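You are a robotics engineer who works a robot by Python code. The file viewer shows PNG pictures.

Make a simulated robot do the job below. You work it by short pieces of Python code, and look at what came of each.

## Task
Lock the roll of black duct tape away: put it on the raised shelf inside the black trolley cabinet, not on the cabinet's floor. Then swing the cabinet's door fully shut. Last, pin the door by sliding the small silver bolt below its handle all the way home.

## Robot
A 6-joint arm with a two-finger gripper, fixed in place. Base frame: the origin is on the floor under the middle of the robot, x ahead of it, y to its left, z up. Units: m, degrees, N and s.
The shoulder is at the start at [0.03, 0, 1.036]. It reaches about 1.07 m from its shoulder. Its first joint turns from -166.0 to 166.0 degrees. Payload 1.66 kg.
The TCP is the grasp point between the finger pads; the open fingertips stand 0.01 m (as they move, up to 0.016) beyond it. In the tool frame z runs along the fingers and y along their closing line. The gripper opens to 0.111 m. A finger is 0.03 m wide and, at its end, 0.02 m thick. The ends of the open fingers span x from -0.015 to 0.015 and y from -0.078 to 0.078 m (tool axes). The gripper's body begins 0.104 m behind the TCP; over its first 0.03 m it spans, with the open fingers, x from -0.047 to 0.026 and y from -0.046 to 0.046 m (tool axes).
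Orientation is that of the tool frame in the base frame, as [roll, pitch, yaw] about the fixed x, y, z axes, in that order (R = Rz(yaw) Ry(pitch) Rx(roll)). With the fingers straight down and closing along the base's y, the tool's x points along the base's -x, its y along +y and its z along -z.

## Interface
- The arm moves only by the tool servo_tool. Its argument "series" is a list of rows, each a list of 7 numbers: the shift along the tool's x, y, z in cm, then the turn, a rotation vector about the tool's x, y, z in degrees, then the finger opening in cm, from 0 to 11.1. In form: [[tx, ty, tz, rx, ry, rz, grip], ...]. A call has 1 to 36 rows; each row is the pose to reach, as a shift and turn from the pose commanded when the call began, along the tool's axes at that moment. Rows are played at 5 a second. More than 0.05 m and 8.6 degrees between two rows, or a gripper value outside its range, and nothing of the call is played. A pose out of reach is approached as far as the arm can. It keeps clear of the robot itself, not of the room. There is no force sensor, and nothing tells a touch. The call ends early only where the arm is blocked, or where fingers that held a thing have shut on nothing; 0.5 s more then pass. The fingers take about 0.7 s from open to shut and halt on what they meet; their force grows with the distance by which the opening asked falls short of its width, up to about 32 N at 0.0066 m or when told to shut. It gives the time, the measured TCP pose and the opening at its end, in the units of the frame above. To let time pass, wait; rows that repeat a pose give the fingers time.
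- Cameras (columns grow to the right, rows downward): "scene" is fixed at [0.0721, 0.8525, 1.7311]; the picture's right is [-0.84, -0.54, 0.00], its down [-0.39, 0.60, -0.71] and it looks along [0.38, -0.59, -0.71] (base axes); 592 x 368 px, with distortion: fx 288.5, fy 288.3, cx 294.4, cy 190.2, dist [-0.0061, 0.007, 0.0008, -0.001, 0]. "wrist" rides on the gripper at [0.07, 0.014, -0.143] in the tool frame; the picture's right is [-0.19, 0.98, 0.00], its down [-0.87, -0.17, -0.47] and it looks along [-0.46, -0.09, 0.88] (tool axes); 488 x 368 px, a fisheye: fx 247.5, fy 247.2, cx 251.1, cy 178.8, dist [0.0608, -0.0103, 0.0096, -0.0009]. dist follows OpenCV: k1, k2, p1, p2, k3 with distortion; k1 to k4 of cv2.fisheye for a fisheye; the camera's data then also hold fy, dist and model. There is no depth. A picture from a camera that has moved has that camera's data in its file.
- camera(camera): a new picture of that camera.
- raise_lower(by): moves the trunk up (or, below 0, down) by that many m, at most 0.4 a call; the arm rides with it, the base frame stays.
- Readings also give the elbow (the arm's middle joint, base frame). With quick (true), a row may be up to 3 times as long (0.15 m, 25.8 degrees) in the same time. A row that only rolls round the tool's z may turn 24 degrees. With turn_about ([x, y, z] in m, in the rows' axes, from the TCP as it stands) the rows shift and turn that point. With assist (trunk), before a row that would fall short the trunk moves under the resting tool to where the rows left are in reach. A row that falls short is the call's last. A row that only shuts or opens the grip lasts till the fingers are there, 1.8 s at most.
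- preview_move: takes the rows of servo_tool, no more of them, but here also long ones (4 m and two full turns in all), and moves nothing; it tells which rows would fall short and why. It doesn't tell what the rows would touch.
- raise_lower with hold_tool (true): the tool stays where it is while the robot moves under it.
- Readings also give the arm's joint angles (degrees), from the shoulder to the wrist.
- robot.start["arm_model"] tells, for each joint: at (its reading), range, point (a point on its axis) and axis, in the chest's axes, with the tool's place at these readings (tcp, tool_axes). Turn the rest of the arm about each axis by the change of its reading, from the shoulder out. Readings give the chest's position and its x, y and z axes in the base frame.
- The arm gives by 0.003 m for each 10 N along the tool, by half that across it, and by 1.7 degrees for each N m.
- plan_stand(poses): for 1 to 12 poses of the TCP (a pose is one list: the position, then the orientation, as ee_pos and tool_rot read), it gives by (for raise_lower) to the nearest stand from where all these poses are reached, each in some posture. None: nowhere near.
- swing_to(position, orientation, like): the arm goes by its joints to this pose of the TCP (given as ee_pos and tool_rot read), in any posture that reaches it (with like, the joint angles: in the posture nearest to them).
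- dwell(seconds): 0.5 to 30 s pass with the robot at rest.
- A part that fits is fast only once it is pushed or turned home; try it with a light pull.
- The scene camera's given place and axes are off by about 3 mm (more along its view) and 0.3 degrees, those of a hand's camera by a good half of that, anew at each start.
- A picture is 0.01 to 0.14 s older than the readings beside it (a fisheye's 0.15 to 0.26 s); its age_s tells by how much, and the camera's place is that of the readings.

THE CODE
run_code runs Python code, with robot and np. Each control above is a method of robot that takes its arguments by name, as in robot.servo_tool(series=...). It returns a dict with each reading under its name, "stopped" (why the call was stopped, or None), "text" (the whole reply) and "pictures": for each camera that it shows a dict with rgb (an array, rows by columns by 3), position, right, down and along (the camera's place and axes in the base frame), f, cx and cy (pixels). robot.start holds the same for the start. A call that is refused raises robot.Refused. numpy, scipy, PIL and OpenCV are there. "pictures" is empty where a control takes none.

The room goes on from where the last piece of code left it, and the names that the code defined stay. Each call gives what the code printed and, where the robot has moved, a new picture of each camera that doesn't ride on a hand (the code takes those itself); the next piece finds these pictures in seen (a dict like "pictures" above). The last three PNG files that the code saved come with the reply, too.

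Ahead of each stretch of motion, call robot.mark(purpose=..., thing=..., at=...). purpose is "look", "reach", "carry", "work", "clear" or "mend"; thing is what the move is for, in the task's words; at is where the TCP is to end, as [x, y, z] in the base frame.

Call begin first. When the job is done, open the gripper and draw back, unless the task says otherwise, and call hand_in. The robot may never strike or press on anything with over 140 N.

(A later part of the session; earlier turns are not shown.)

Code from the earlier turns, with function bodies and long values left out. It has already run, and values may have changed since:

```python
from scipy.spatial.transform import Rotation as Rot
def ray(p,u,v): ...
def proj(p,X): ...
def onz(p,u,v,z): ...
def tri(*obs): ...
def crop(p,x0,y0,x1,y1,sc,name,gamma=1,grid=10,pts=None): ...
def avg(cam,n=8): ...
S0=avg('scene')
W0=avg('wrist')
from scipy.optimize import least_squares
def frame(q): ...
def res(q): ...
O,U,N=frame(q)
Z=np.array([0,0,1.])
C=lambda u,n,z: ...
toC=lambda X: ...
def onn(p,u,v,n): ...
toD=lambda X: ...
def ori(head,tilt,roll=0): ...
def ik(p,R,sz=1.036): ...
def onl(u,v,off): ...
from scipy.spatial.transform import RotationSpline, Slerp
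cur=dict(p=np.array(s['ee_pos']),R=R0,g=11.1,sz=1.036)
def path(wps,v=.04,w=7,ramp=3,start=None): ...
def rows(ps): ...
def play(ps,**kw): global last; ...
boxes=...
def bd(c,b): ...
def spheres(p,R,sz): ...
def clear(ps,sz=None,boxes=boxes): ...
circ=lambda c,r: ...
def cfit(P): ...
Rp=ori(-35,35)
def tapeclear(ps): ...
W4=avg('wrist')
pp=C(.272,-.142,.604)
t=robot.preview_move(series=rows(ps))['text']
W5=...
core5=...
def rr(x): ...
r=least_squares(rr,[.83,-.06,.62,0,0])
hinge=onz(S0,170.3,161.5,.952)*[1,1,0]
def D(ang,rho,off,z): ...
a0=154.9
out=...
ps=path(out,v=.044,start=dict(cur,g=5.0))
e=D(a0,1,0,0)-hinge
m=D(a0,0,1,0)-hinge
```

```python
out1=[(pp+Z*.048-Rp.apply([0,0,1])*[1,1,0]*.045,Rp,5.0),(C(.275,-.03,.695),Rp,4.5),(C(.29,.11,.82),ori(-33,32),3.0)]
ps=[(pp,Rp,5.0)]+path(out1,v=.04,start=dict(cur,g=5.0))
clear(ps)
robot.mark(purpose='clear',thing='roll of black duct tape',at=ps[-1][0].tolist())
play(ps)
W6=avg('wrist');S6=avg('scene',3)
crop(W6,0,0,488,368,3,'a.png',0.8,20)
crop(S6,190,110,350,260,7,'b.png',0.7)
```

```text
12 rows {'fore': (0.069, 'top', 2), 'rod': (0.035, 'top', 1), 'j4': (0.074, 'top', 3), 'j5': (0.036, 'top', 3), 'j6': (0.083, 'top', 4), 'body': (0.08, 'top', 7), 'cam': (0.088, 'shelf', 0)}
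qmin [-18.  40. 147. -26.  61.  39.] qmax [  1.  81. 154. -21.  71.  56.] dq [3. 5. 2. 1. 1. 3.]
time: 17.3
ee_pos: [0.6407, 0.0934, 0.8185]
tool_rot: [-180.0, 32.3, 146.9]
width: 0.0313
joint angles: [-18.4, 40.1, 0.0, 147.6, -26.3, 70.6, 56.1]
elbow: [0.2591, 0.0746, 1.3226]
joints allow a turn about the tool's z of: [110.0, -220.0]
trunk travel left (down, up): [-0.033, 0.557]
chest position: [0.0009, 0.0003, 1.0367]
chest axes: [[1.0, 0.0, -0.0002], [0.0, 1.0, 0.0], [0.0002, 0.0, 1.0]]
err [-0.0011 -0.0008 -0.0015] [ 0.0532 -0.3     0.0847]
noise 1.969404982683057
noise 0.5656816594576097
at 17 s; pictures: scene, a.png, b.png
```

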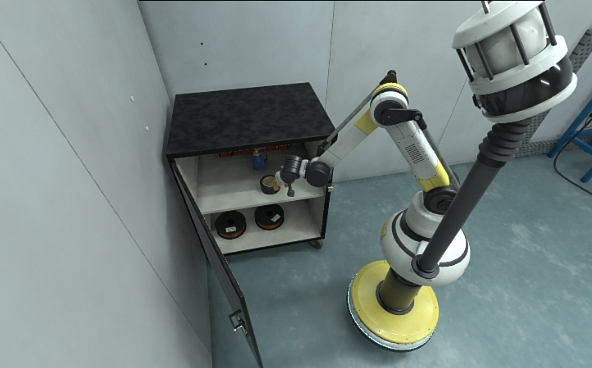

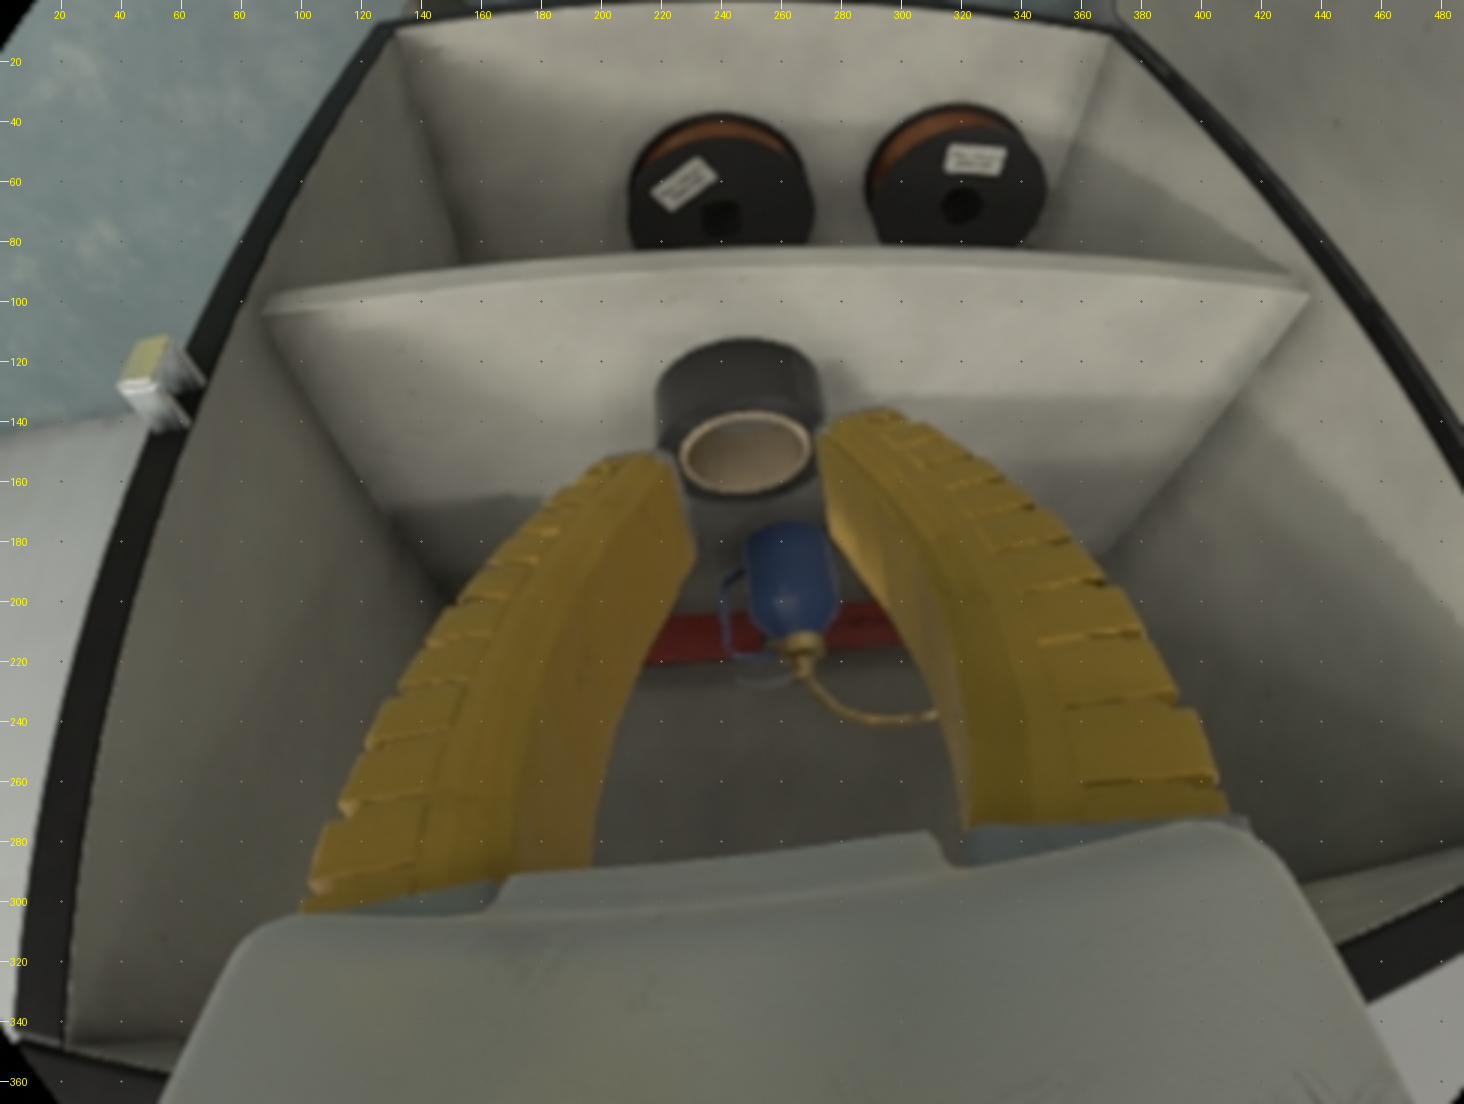

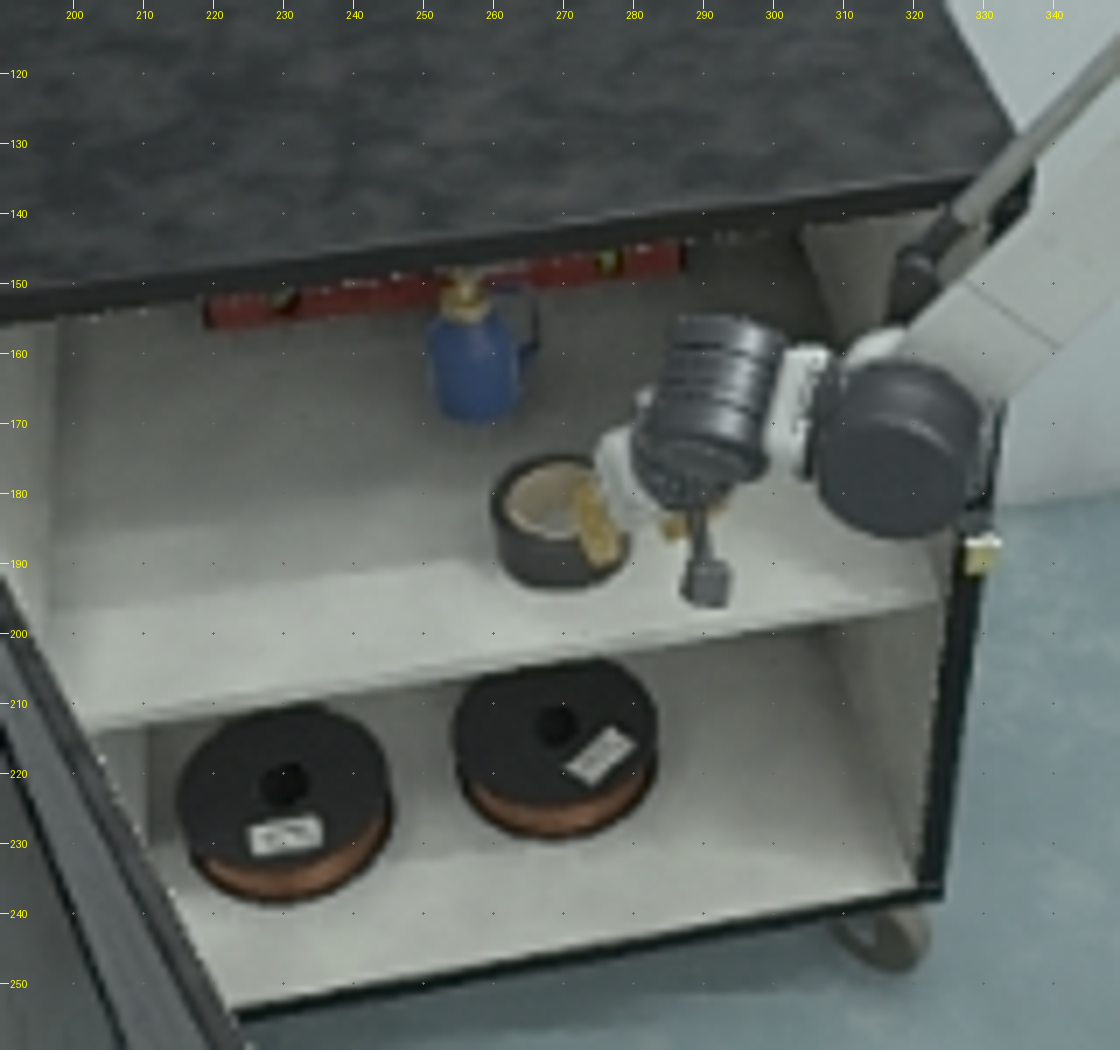

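```python
crop(W6,25,100,85,155,16,'c.png',0.7,5)
for nm,o in {'keeper top in':[(S0,327.5,187),(W6,51.5,128)],'keeper top out':[(S0,332.5,186.7),(W6,39,129)],'under top inner':[(S0,331.3,138.3),(W6,22,348)],'under top outer':[(W0,102,225.5),(W6,5,345)],'floor in':[(S0,320.3,236.3),(W0,180.5,135.6),(W6,131,10.5)],'shelf L':[(W0,295.5,248),(W6,436,98.5)]}.items():
    X,e_=tri(*o); print(nm,toC(X),e_)
lean=lambda deg:Rot.from_rotvec(np.array([-np.sin(1.0),np.cos(1.0),0])*-deg,degrees=True)
Rd=lean(6)*ori(-20,2)
out=[(C(.39,.42,.985),lean(3)*ori(-25,16),0),(D(a0,.643,-.025,1.01),lean(6)*ori(-20,4),0),(D(a0,.655,.045,.987),Rd,0),(D(a0,.655,.06,.915),Rd,0)]
ps=path(out,v=.042)
clear(ps);t=robot.preview_move(series=rows(ps))['text'];print(t, Rd.apply([0,0,1]))
if 'every row' in t:
    robot.mark(purpose='reach',thing="cabinet's door",at=ps[-1][0].tolist())
    play(ps)
    W7=avg('wrist');S7=avg('scene',3)
    crop(W7,0,0,488,368,3,'a.png',0.7,20)
    crop(S7,190,200,360,368,6,'b.png',0.7)
```

```text
keeper top in [0.0288 0.031  0.6746] [0.0017, 0.0017]
keeper top out [0.0001 0.0283 0.6688] [0.002, 0.002]
under top inner [ 0.0232 -0.008   0.9524] [0.0014, 0.0014]
under top outer [-0.0024 -0.0065  0.9541] [0.0002, 0.0002]
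floor in [ 0.0202 -0.0161  0.1732] [0.0025, 0.0016, 0.0024]
shelf L [ 0.7264 -0.0263  0.5746] [0.0015, 0.0015]
20 rows {'fore': (0.242, 'top', 0), 'rod': (0.256, 'top', 0), 'j4': (0.232, 'top', 0), 'j5': (0.197, 'top', 0), 'j6': (0.176, 'top', 0), 'body': (0.119, 'top', 0), 'cam': (0.242, 'top', 0)}
qmin [-58.  24.  92. -26.  71.  56.] qmax [-19.  62. 146.  -2.  84.  78.] dq [3. 8. 5. 2. 2. 2.]
every row is in reach [ 0.0892  0.0759 -0.9931]
time: 21.8
ee_pos: [0.4593, 0.673, 0.9158]
tool_rot: [174.2, 3.3, 159.7]
width: 0.0002
joint angles: [-58.1, 61.7, 0.0, 98.3, -2.0, 83.7, 78.4]
elbow: [0.204, 0.2777, 1.2127]
joints allow a turn about the tool's z of: [90.0, -250.0]
trunk travel left (down, up): [-0.033, 0.557]
chest position: [0.0006, 0.0002, 1.0368]
chest axes: [[1.0, 0.0, 0.0002], [0.0, 1.0, 0.0001], [-0.0002, -0.0001, 1.0]]
err [ 0.0001 -0.0017  0.0008] [0.064  0.0039 0.0288]
noise 3.1591699380239655
noise 0.5653900030047304
at 22 s; pictures: scene, c.png, a.png, b.png
```

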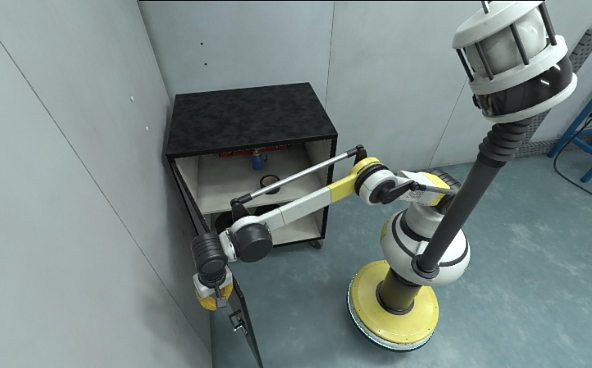

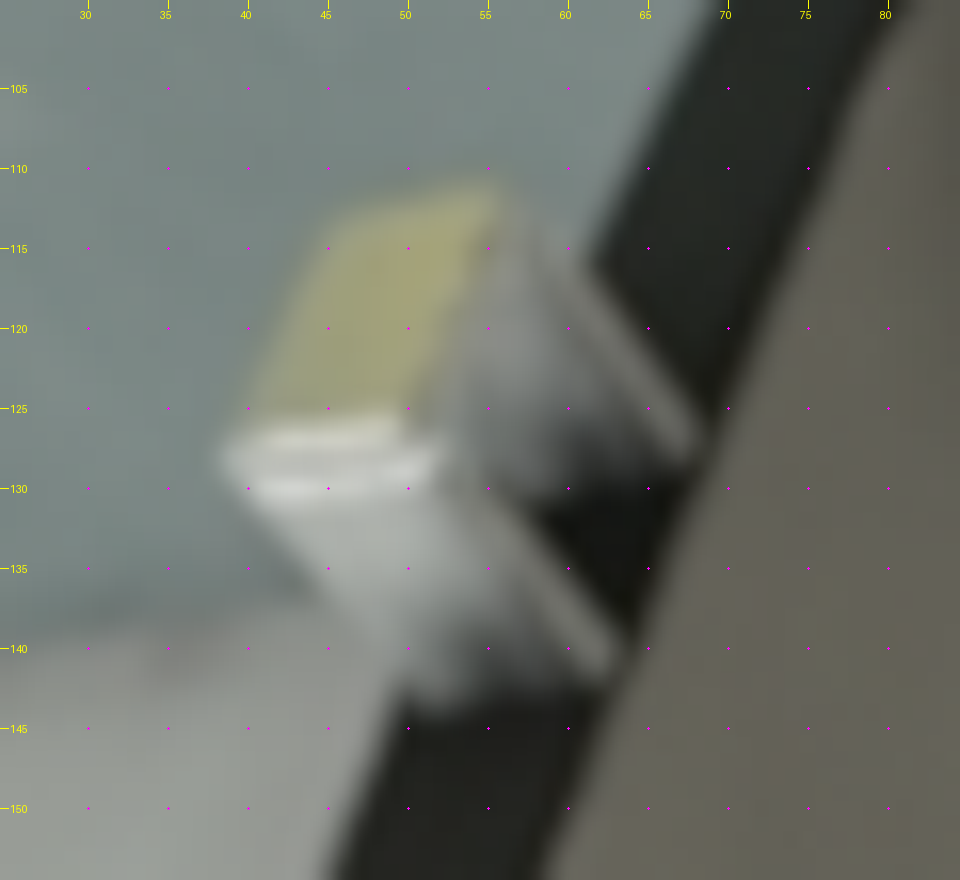

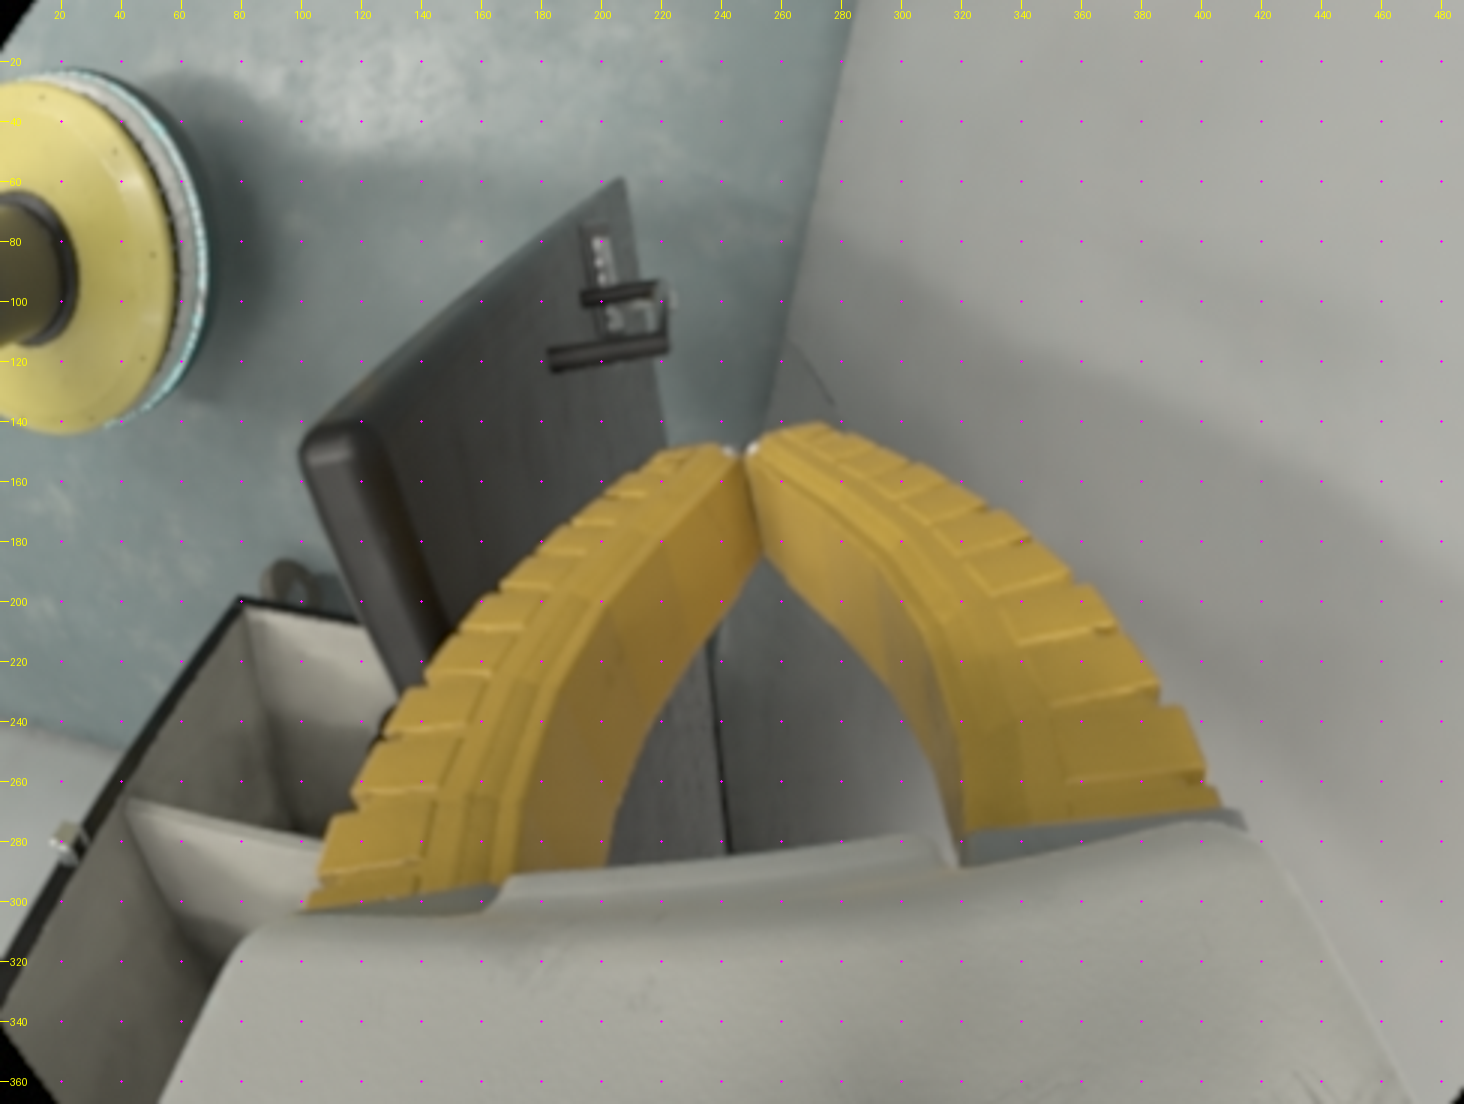

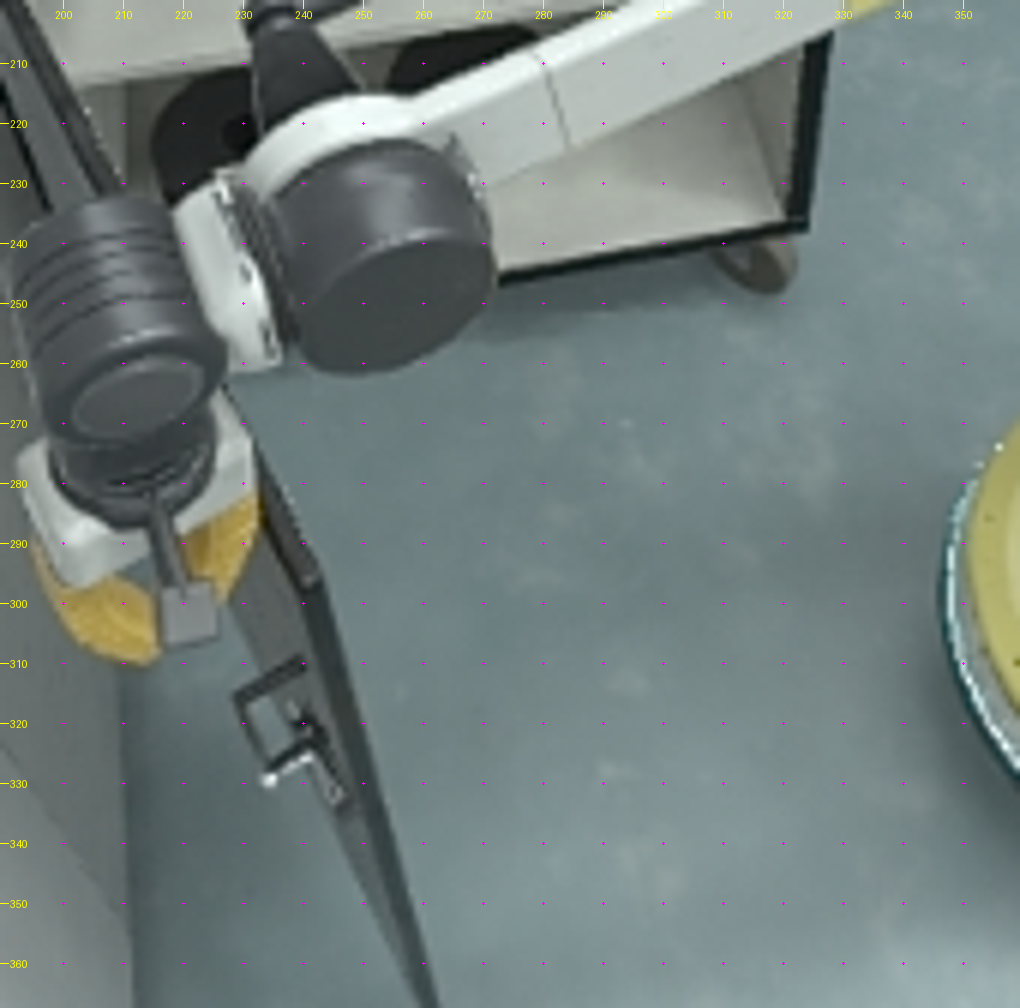

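```python
crop(W7,170,55,240,135,12,'c.png',0.6,5)
toD=lambda X:np.array([(X-hinge)@e,(X-hinge)@m,X[2]])
for nm,o in {'door top out':[(S0,239,298),(W0,440,121),(W7,124,143)],'knob':[(S0,234.4,329.4),(W7,221,99)],'h top':[(S0,228.8,315.8),(W7,221,114)],'bottom':[(W0,332,78.5),(W7,204,58)]}.items():
    X,e_=tri(*o); print(nm,toD(X),e_)
Re=ori(-48,27); sl=Slerp([0,1],Rot.concatenate([Rd,Re]))
aend=222.9
wp=[(D(a0+(aend-a0)*f,.655-.01*f,.06+(.019-.06)*f,.915-.005*f),sl(f),0) for f in np.linspace(0,1,9)[1:]]
ps=path(wp,v=.034,ramp=5)
clear(ps);print(robot.preview_move(series=rows(ps))['text'],toC(ps[-1][0]))
for hd2 in (-80,-90,-100):
    for tilt in (25,35,45,55,65):
        o=[]
        for u in (.10,.045):
            k=ik(C(u,.05,.655),ori(hd2,tilt),1.004); o.append(k['q'].round(0))
        print(hd2,tilt,*o)
```

```text
door top out [ 0.699  -0.0002  0.9501] [0.0004, 0.0007, 0.0004]
knob [0.6497 0.0385 0.6489] [0.0014, 0.0014]
h top [0.6682 0.0405 0.8129] [0.0003, 0.0003]
bottom [ 0.6999 -0.0144  0.1807] [0.0035, 0.0035]
28 rows {'fore': (0.227, 'top', 27), 'rod': (0.273, 'top', 27), 'j4': (0.217, 'top', 27), 'j5': (0.168, 'top', 27), 'j6': (0.13, 'top', 27), 'body': (0.058, 'top', 27), 'cam': (0.169, 'top', 27)}
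qmin [-58.   6. 100. -21.  72.  51.] qmax [ -0.  60. 140.  -2.  87.  85.] dq [5. 5. 4. 1. 1. 3.]
every row is in reach [0.0943 0.0552 0.91  ]
-80 25 [ -2.  56. 165. -25.  87.  83.] [  2.  54. 170. -25.  85.  79.]
-80 35 [ -7.  59. 167. -35.  88.  87.] [ -3.  58. 174. -35.  86.  84.]
-80 45 [-11.  63. 170. -45.  90.  90.] [ -7.  63. 177. -45.  88.  88.]
-80 55 [-14.  69. 172. -55.  93.  92.] [-10.  68. 179. -55.  90.  90.]
-80 65 [-16.  75. 174. -65.  96.  93.] [-13.  74. 181. -65.  93.  91.]
-90 25 [ -3.  57. 162. -25.  91.  92.] [  2.  55. 168. -25.  89.  88.]
-90 35 [ -7.  60. 164. -35.  94.  96.] [ -3.  58. 170. -35.  92.  92.]
-90 45 [-10.  64. 165. -45.  97.  97.] [ -7.  63. 172. -45.  95.  95.]
-90 55 [-13.  70. 166. -54. 101.  98.] [-10.  68. 174. -55.  98.  96.]
-90 65 [-16.  75. 167. -64. 104.  97.] [-12.  74. 175. -64. 101.  95.]
-100 25 [ -2.  58. 159. -24.  95. 101.] [  2.  56. 165. -25.  93.  97.]
-100 35 [ -6.  61. 160. -34.  99. 103.] [ -2.  59. 166. -34.  97. 100.]
-100 45 [ -9.  66. 160. -43. 104. 104.] [ -6.  64. 167. -44. 101. 101.]
-100 55 [-12.  71. 161. -53. 108. 103.] [ -9.  69. 168. -53. 105. 101.]
-100 65 [-14.  77. 161. -63. 112. 101.] [-11.  75. 169. -63. 109.  99.]
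at 22 s; pictures: scene, c.png
```

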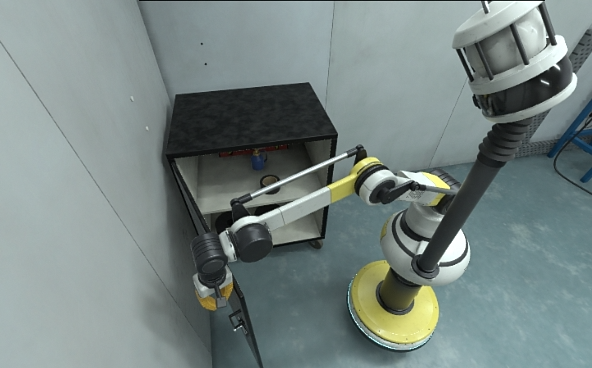

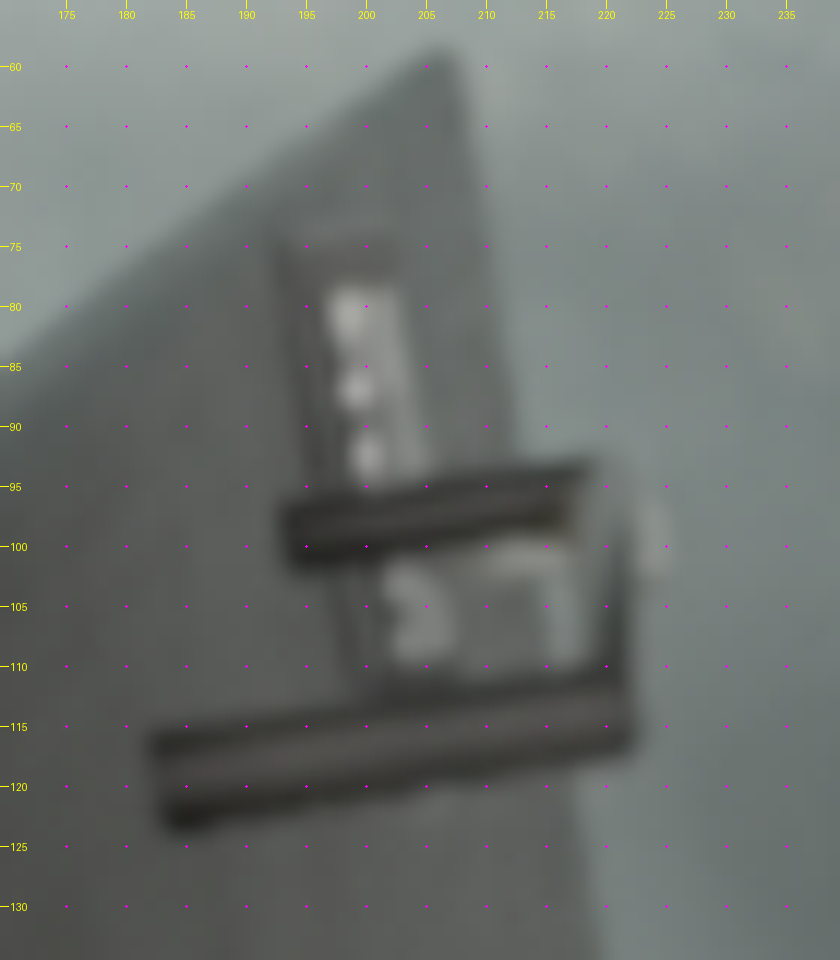

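```python
robot.mark(purpose='work',thing="cabinet's door",at=C(.094,.03,.91).tolist())
play(ps)
W8=avg('wrist');S8=avg('scene',4)
crop(W8,0,0,488,368,3,'a.png',0.6,20)
crop(S8,155,110,365,270,6,'b.png',0.6)
```

```text
time: 27.7
ee_pos: [0.5404, -0.0841, 0.91]
tool_rot: [-179.8, 26.8, 131.9]
width: 0.0002
joint angles: [-0.1, 16.9, 0.0, 139.0, -20.6, 72.6, 51.4]
elbow: [0.1396, -0.0006, 1.3933]
joints allow a turn about the tool's z of: [120.0, -220.0]
trunk travel left (down, up): [-0.033, 0.557]
chest position: [0.001, 0.0004, 1.0368]
chest axes: [[1.0, 0.0, -0.0003], [0.0, 1.0, -0.0001], [0.0003, 0.0001, 1.0]]
err [-0.0011 -0.0015  0.    ] [0.2452 0.2002 0.0888]
noise 3.7485490129687546
noise 0.6333527998219718
at 28 s; pictures: scene, a.png, b.png
```

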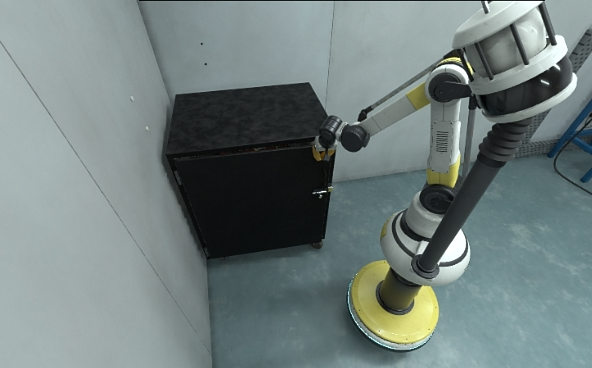

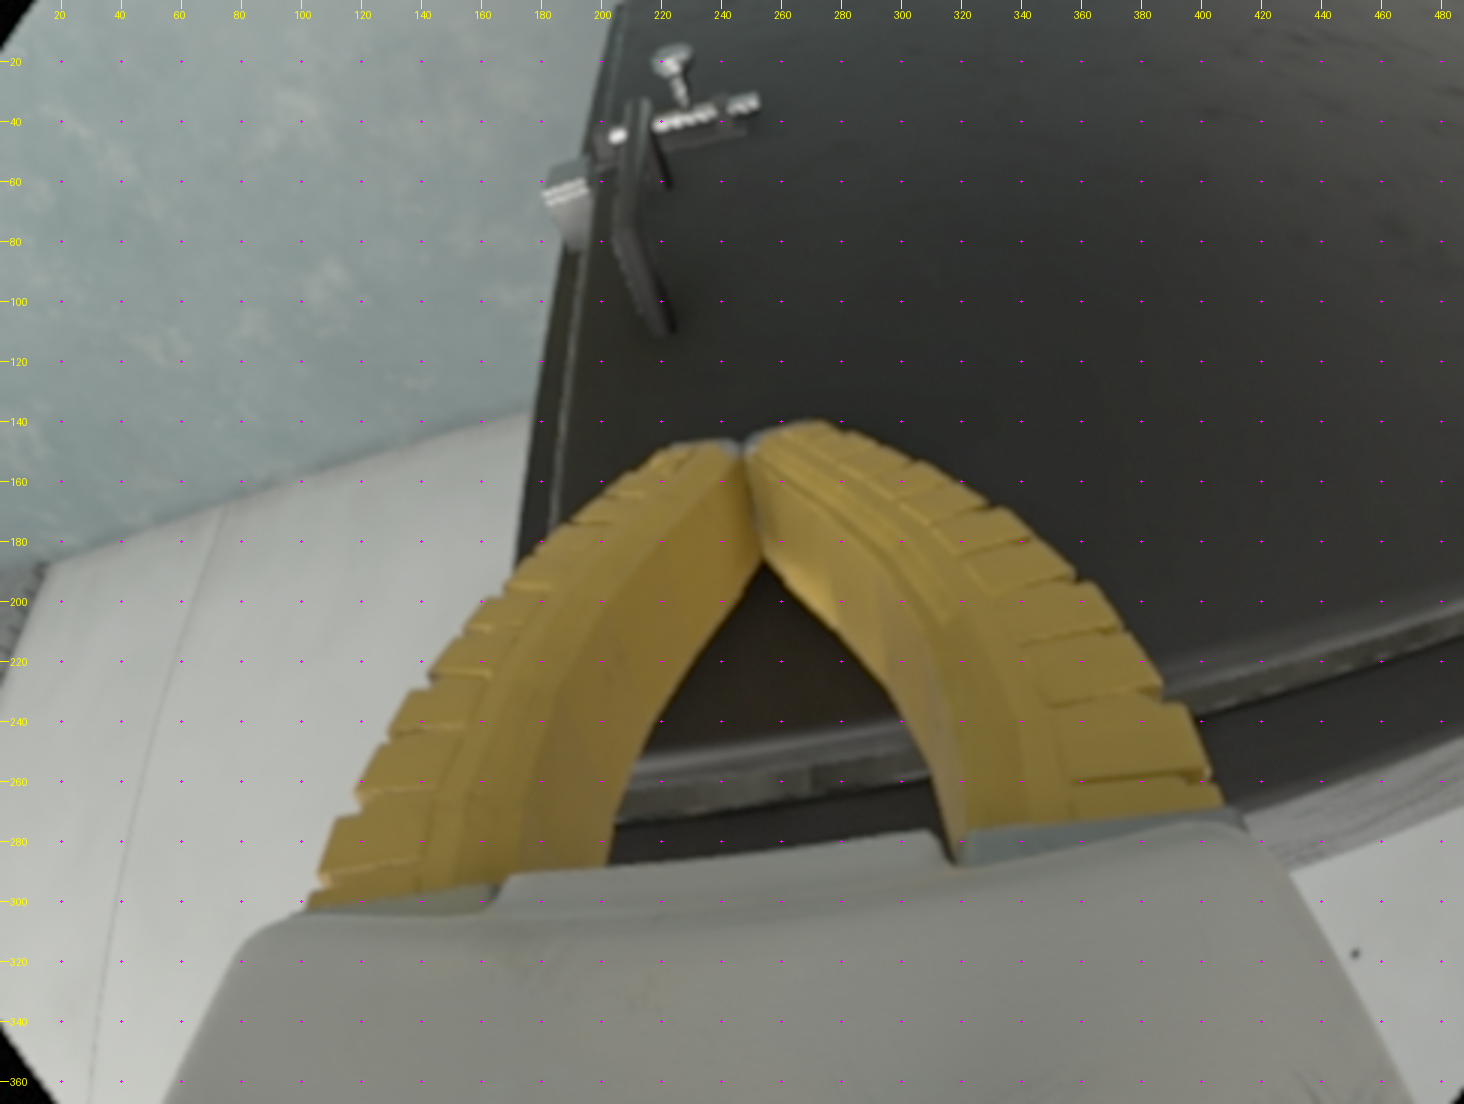

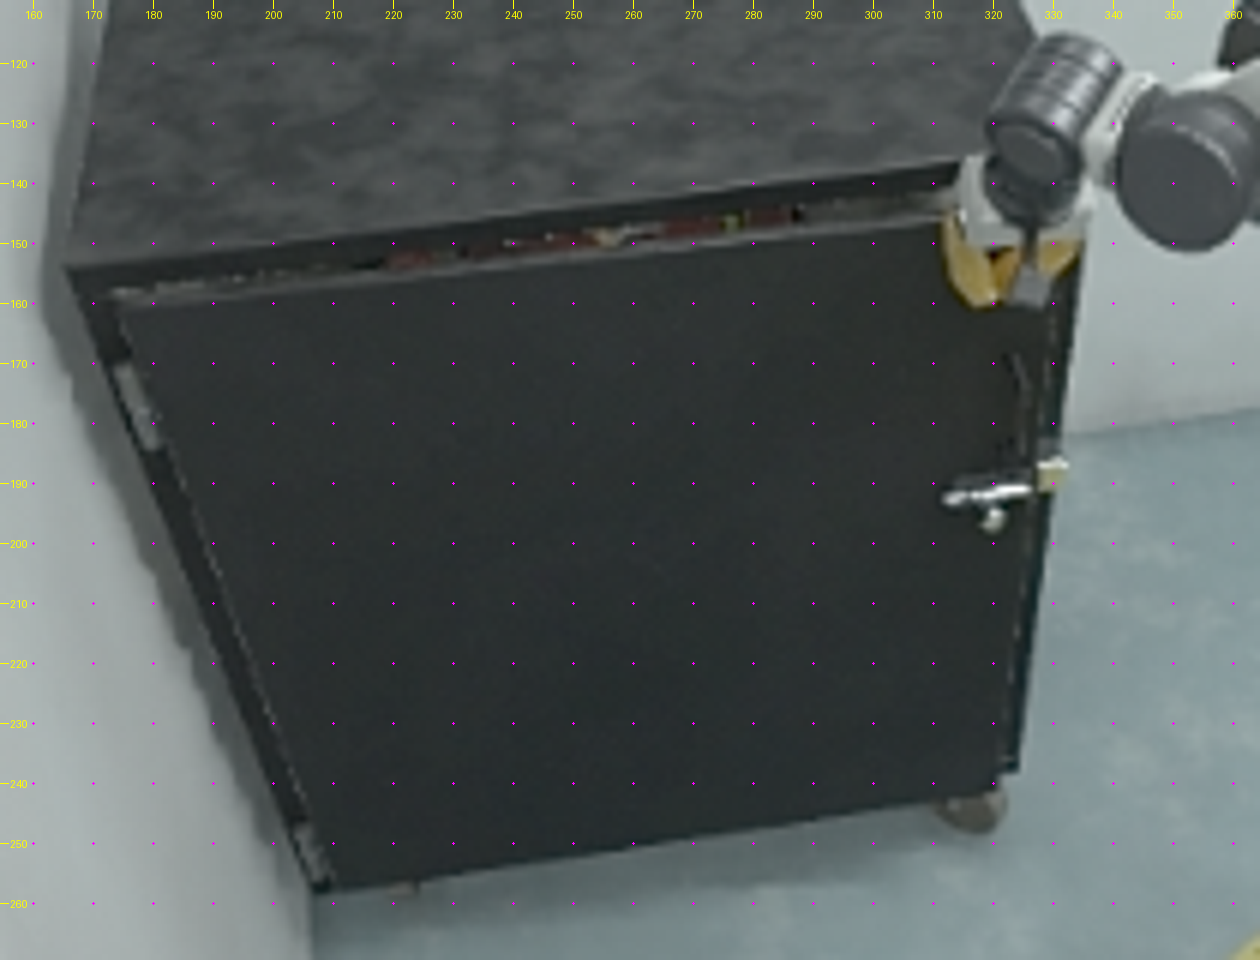

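```python
print('door outer',[toC(onz(W8,*a,.947)) for a in [(260,245),(440,212)]])
print('door inner',[toC(onz(W8,*a,.951)) for a in [(260,256),(440,221)]])
print('top under',[toC(onz(W8,*a,.954)) for a in [(260,266),(440,229)]])
print('top top',[toC(onz(W8,*a,.981)) for a in [(440,261),(480,247)]])
print('keeper',[toC(onz(W8,*a,.671)) for a in [(180,64),(195,59),(188,83),(196,81)]])
for z in (.645,.655): print('bolt',[toC(onz(W8,*a,z)) for a in [(203,45),(252,33),(223.5,19),(228,38)]])
print('knob',toC(tri((S8,319.8,196),(W8,223.5,19))[0]))
print('scene door',[toC(onz(S8,*a,.949)) for a in [(175,161),(240,154.3),(310,146.6)]],[toC(onz(S8,*a,.981)) for a in [(170,153.7),(240,145),(310,136.3)]])
crop(W8,170,0,270,120,9,'a.png',0.6,10)
crop(S8,300,160,345,210,18,'b.png',0.6,5)
```

```text
door outer [array([0.088 , 0.0205, 0.947 ]), array([0.2292, 0.0066, 0.947 ])]
door inner [array([0.0853, 0.0084, 0.951 ]), array([ 0.2323, -0.0036,  0.951 ])]
top under [array([ 0.0819, -0.0079,  0.954 ]), array([ 0.2374, -0.0166,  0.954 ])]
top top [array([ 0.2216, -0.0087,  0.981 ]), array([ 0.264, -0.01 ,  0.981])]
keeper [array([0.0016, 0.03  , 0.671 ]), array([0.0253, 0.0304, 0.671 ]), array([ 0.0002, -0.0048,  0.671 ]), array([ 0.0132, -0.0054,  0.671 ])]
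bolt [array([0.0382, 0.0373, 0.645 ]), array([0.1127, 0.0356, 0.645 ]), array([0.0789, 0.0675, 0.645 ]), array([0.0769, 0.0372, 0.645 ])]
bolt [array([0.0403, 0.0413, 0.655 ]), array([0.1127, 0.0396, 0.655 ]), array([0.0798, 0.0707, 0.655 ]), array([0.0779, 0.0412, 0.655 ])]
knob [0.08   0.0709 0.6558]
scene door [array([0.7203, 0.0119, 0.949 ]), array([0.4464, 0.0227, 0.949 ]), array([0.1337, 0.0312, 0.949 ])] [array([ 0.7324, -0.    ,  0.981 ]), array([ 0.4404, -0.0009,  0.981 ]), array([ 0.1266, -0.0021,  0.981 ])]
at 28 s; pictures: a.png, b.png
```

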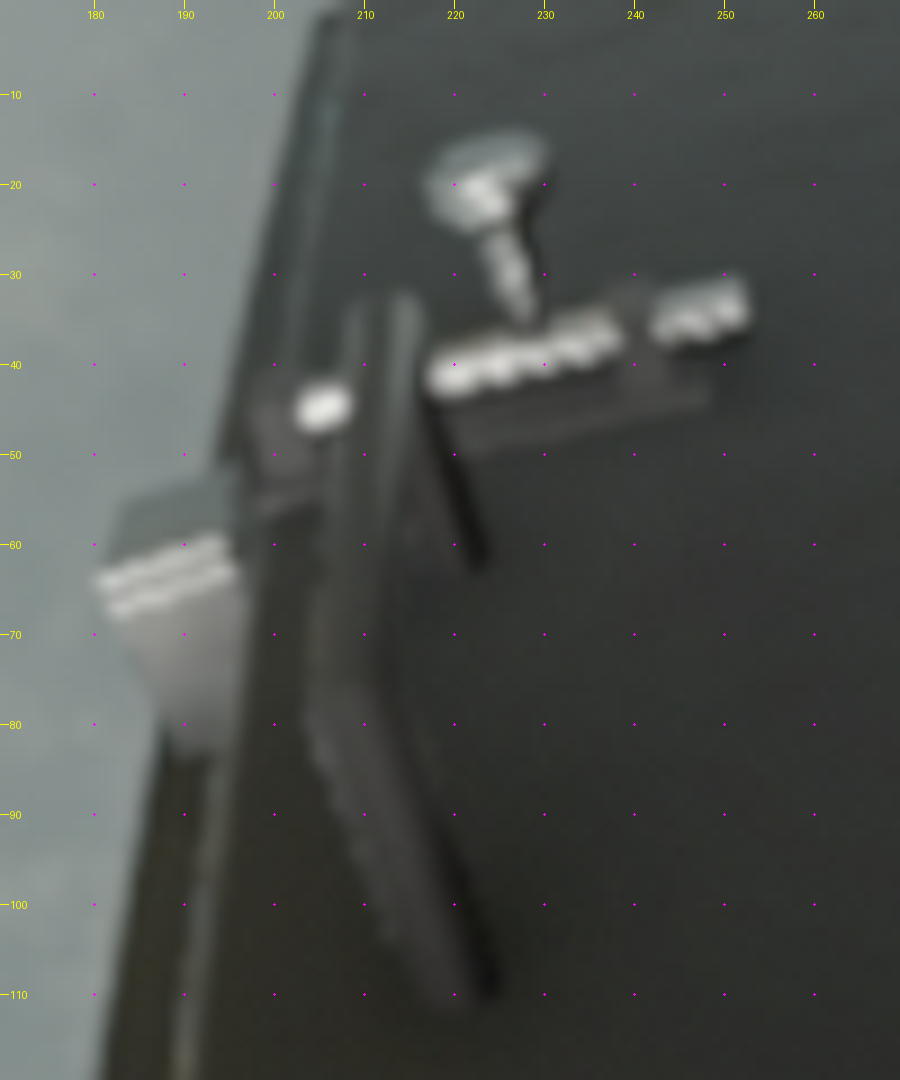

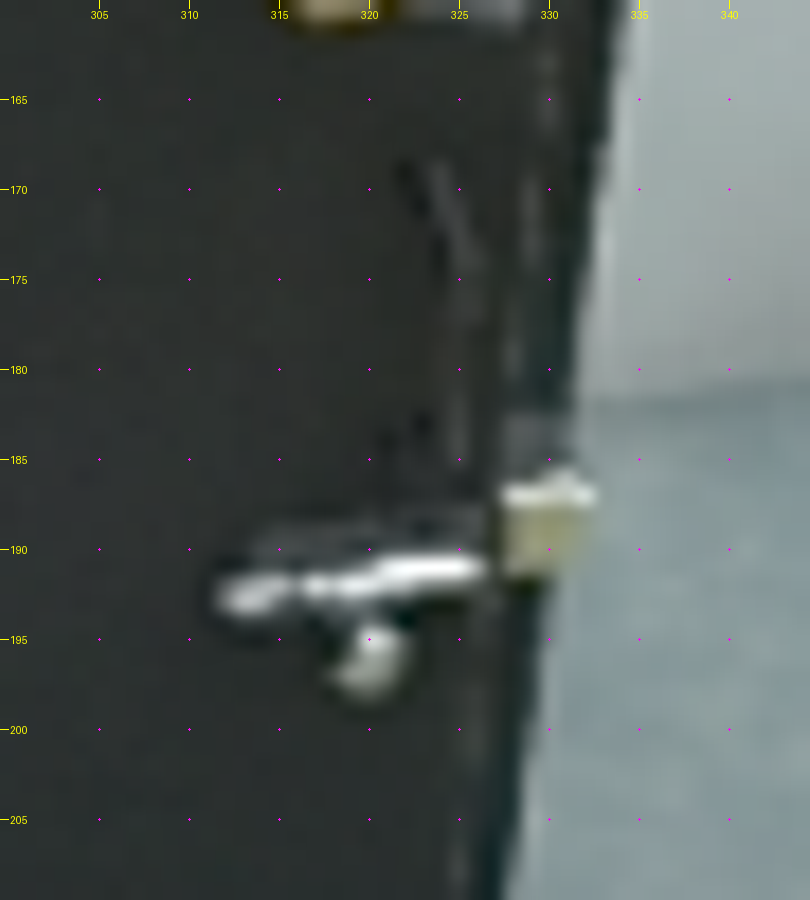

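```python
pe=cur['p']-N*.0245
robot.mark(purpose='work',thing="cabinet's door",at=pe.tolist())
play(path([(pe,Re,0)],v=.008,ramp=2)); print(toC(np.array(last['ee_pos'])),toC(pe))
W9=avg('wrist');S9=avg('scene',4)
crop(W9,0,0,488,368,3,'a.png',0.6,20)
crop(S9,155,110,365,270,6,'b.png',0.6)
crop(W9,170,0,270,120,9,'c.png',0.6,10)
```

```text
time: 29.0
ee_pos: [0.5566, -0.1003, 0.9092]
tool_rot: [-179.8, 26.8, 131.9]
width: 0.0002
joint angles: [2.1, 19.0, 0.0, 138.0, -20.0, 71.8, 49.3]
elbow: [0.1508, -0.0017, 1.3895]
joints allow a turn about the tool's z of: [120.0, -220.0]
trunk travel left (down, up): [-0.033, 0.557]
chest position: [0.0006, 0.0003, 1.0368]
chest axes: [[1.0, 0.0, 0.0001], [0.0, 1.0, 0.0], [-0.0001, 0.0, 1.0]]
err [-0.0021 -0.0003 -0.0008] [0.2452 0.2002 0.0888]
[0.0925 0.0319 0.9092] [0.0943 0.0307 0.91  ]
noise 2.9099552339137364
noise 0.6338741041341877
at 29 s; pictures: scene, a.png, b.png, c.png
```

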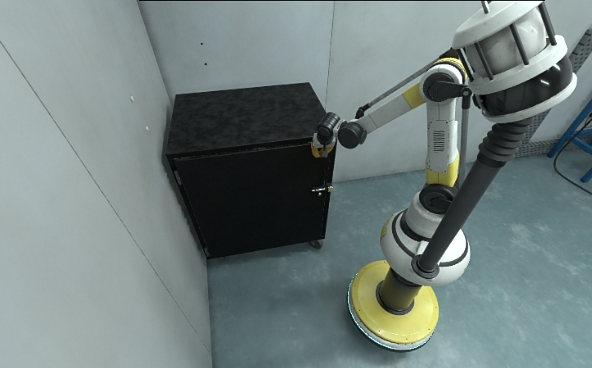

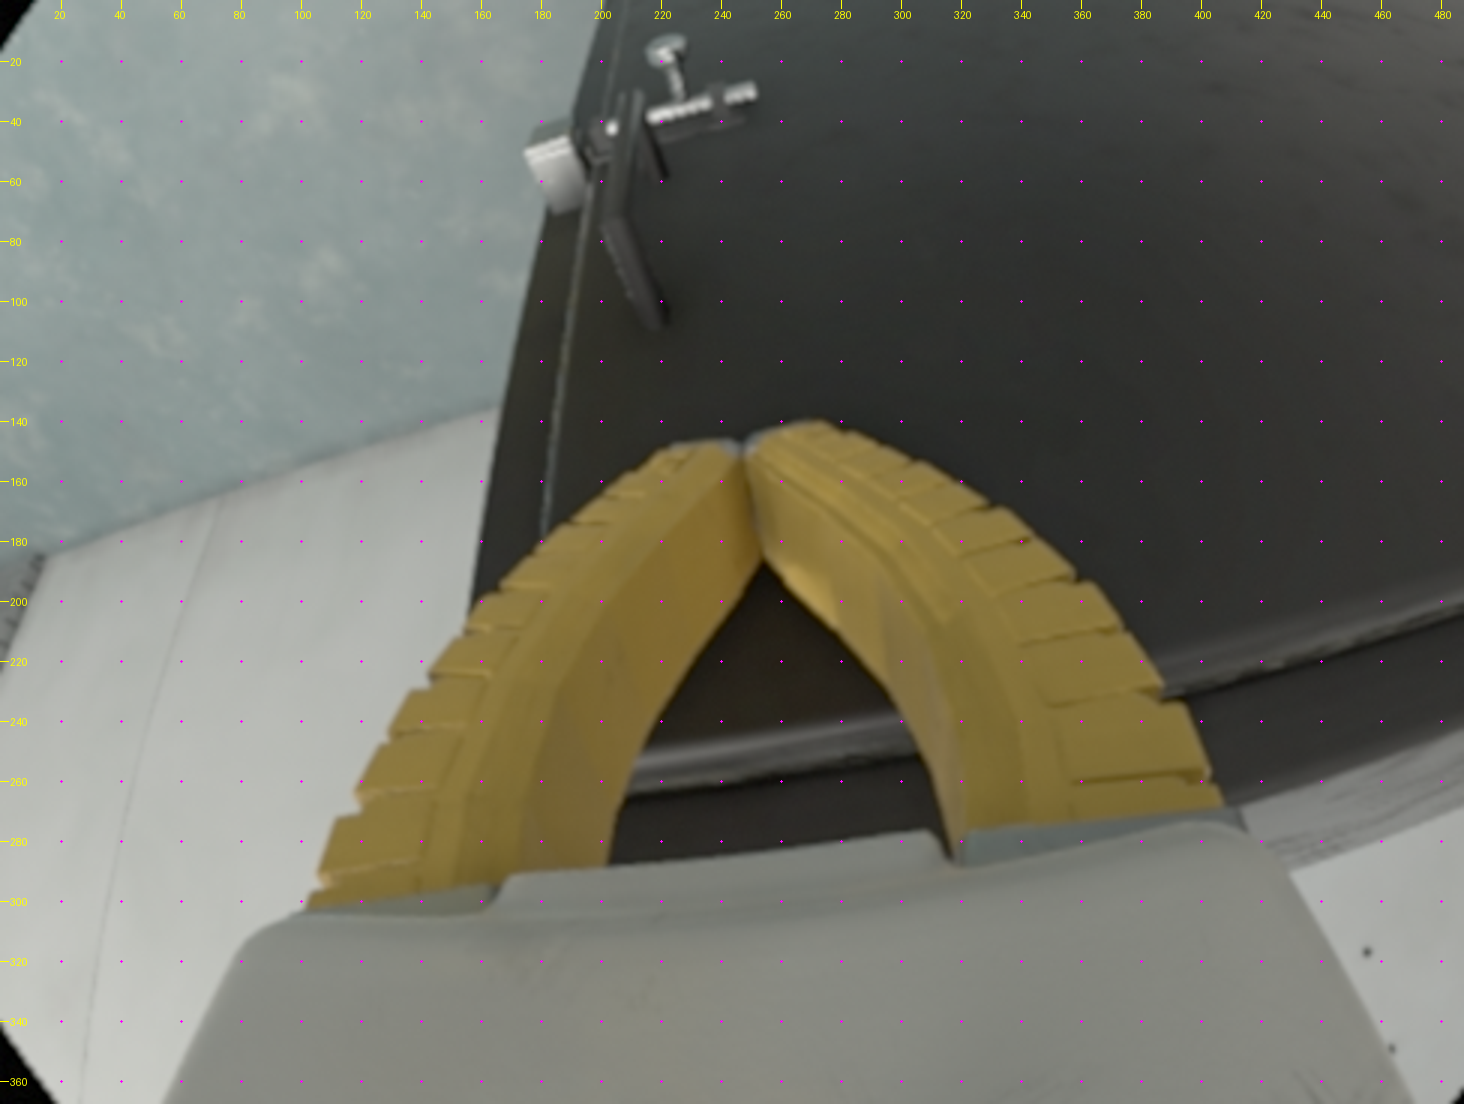

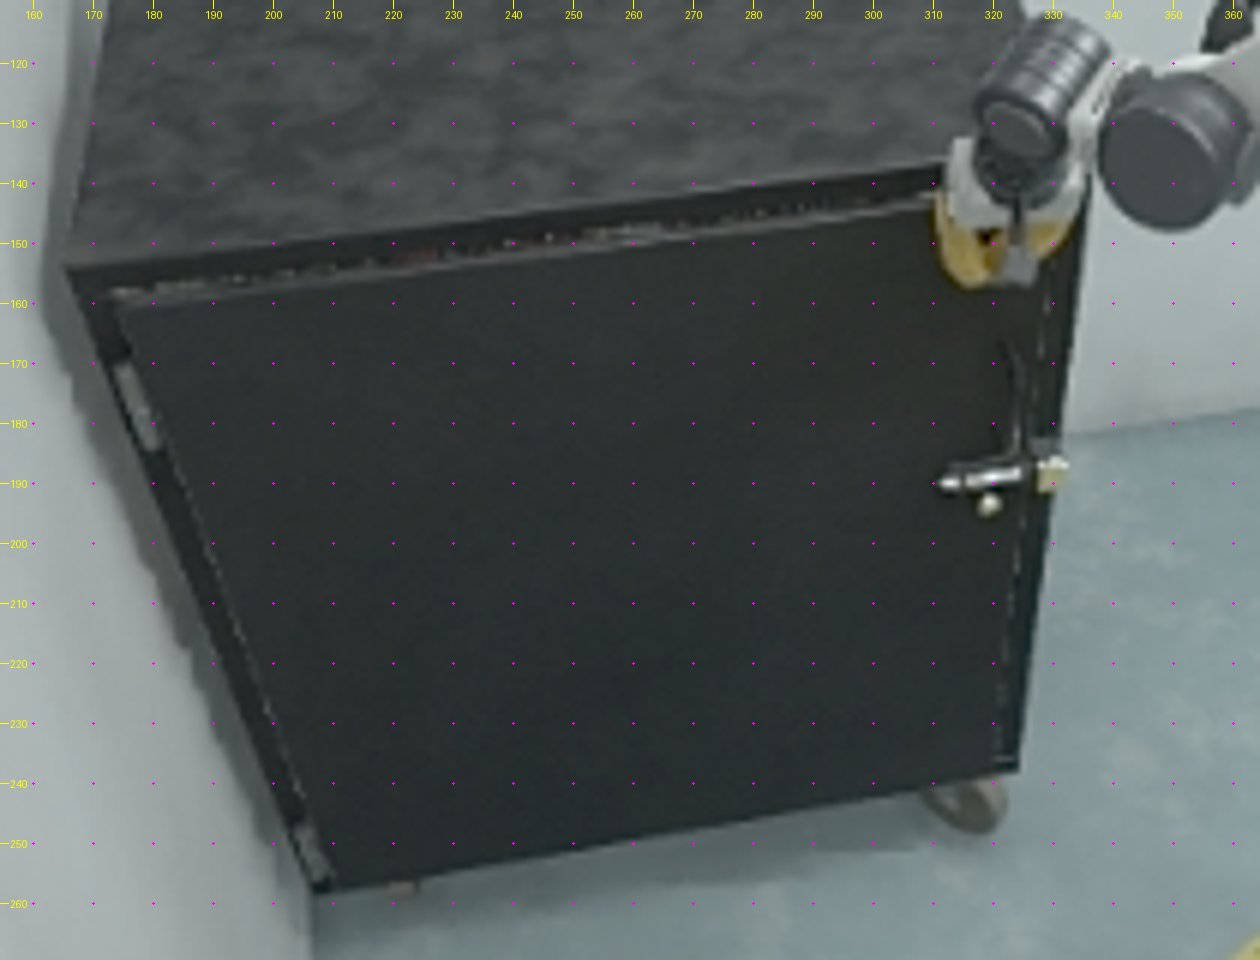

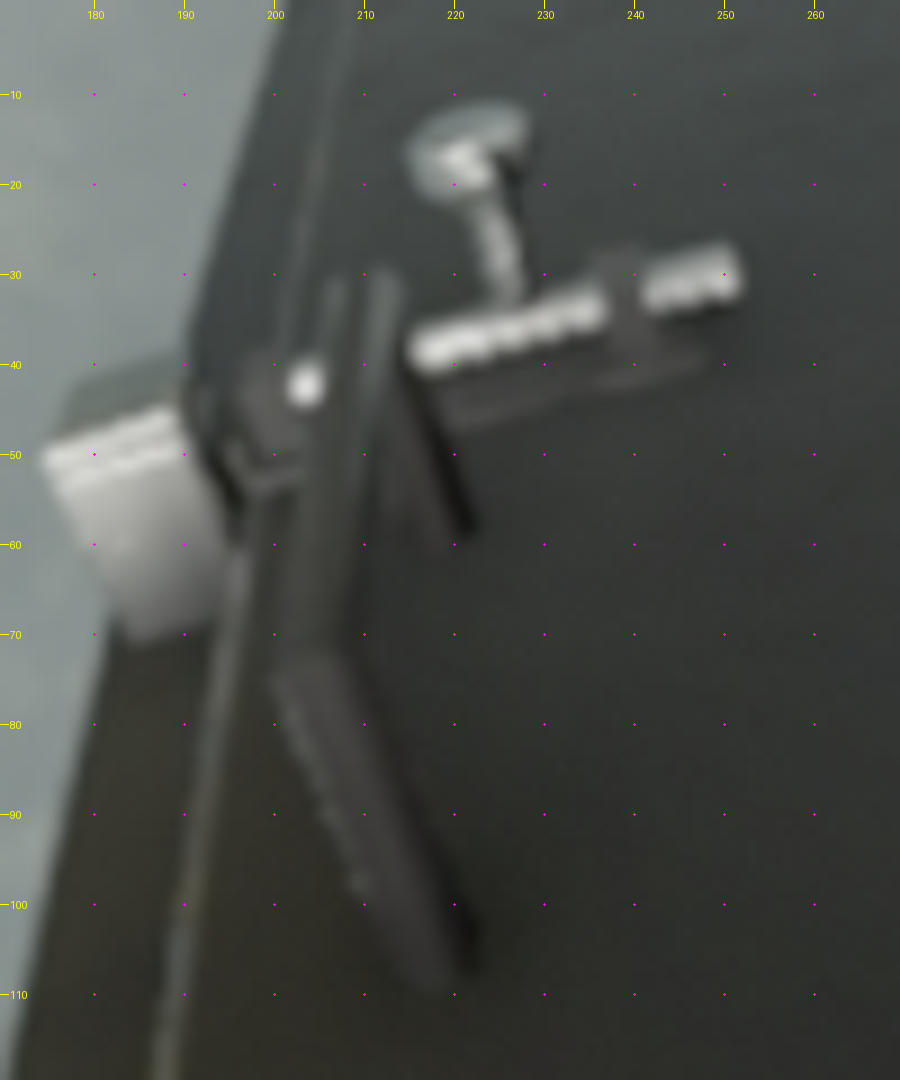

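```python
def edge_v(p,x,y0,y1):
    g=p['rgb'].mean(2)[y0:y1+1,x]; d=np.abs(np.diff(g)); i=d.argmax(); lo=max(i-1,0); hi=min(i+2,len(d)); return y0+.5+(d[lo:hi]*np.arange(lo,hi)).sum()/d[lo:hi].sum()
def botline(p,z,xs=range(228,302)):
    P=np.array([toC(onz(p,x,edge_v(p,x,int(255.8-(x-222)*.177)-3,int(255.8-(x-222)*.177)+6),z)) for x in xs]); return np.polyfit(P[:,0],P[:,1],1)
def botedge(p,xs=range(228,302)):
    Y=[]
    for x in xs:
        y=int(255.8-(x-222)*.177)+7; g=p['rgb'].mean(2)[:,x]; ref=g[y-2:y+1].mean(); lo=g[y-9:y].min(); t=(ref+lo)/2
        while g[y]>t: y-=1
        Y.append(y+(t-g[y])/(g[y+1]-g[y]))
    return np.array(Y)
xs=np.arange(228,302)
for nm,p,z in (('open',S0,.157),('S8',S8,.178),('S9',S9,.178)):
    P=np.array([toC(onz(p,x,y,z)) for x,y in zip(xs,botedge(p))]); print(nm,np.polyfit(P[:,0],P[:,1],1))
print('bolt',[toC(onz(W9,*a,.655)) for a in [(203,42),(250,30),(221.5,16)]],'keeper',[toC(onz(W9,*a,.671)) for a in [(174,50),(189,45)]])
```

```text
open [-0.0004 -0.0044]
S8 [-0.0284  0.0319]
S9 [-0.0005  0.0113]
bolt [array([0.0419, 0.0217, 0.655 ]), array([0.1111, 0.0207, 0.655 ]), array([0.0785, 0.0515, 0.655 ])] keeper [array([0.0024, 0.0298, 0.671 ]), array([0.0252, 0.0298, 0.671 ])]
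at 29 s; pictures: none, as the robot has not moved
```

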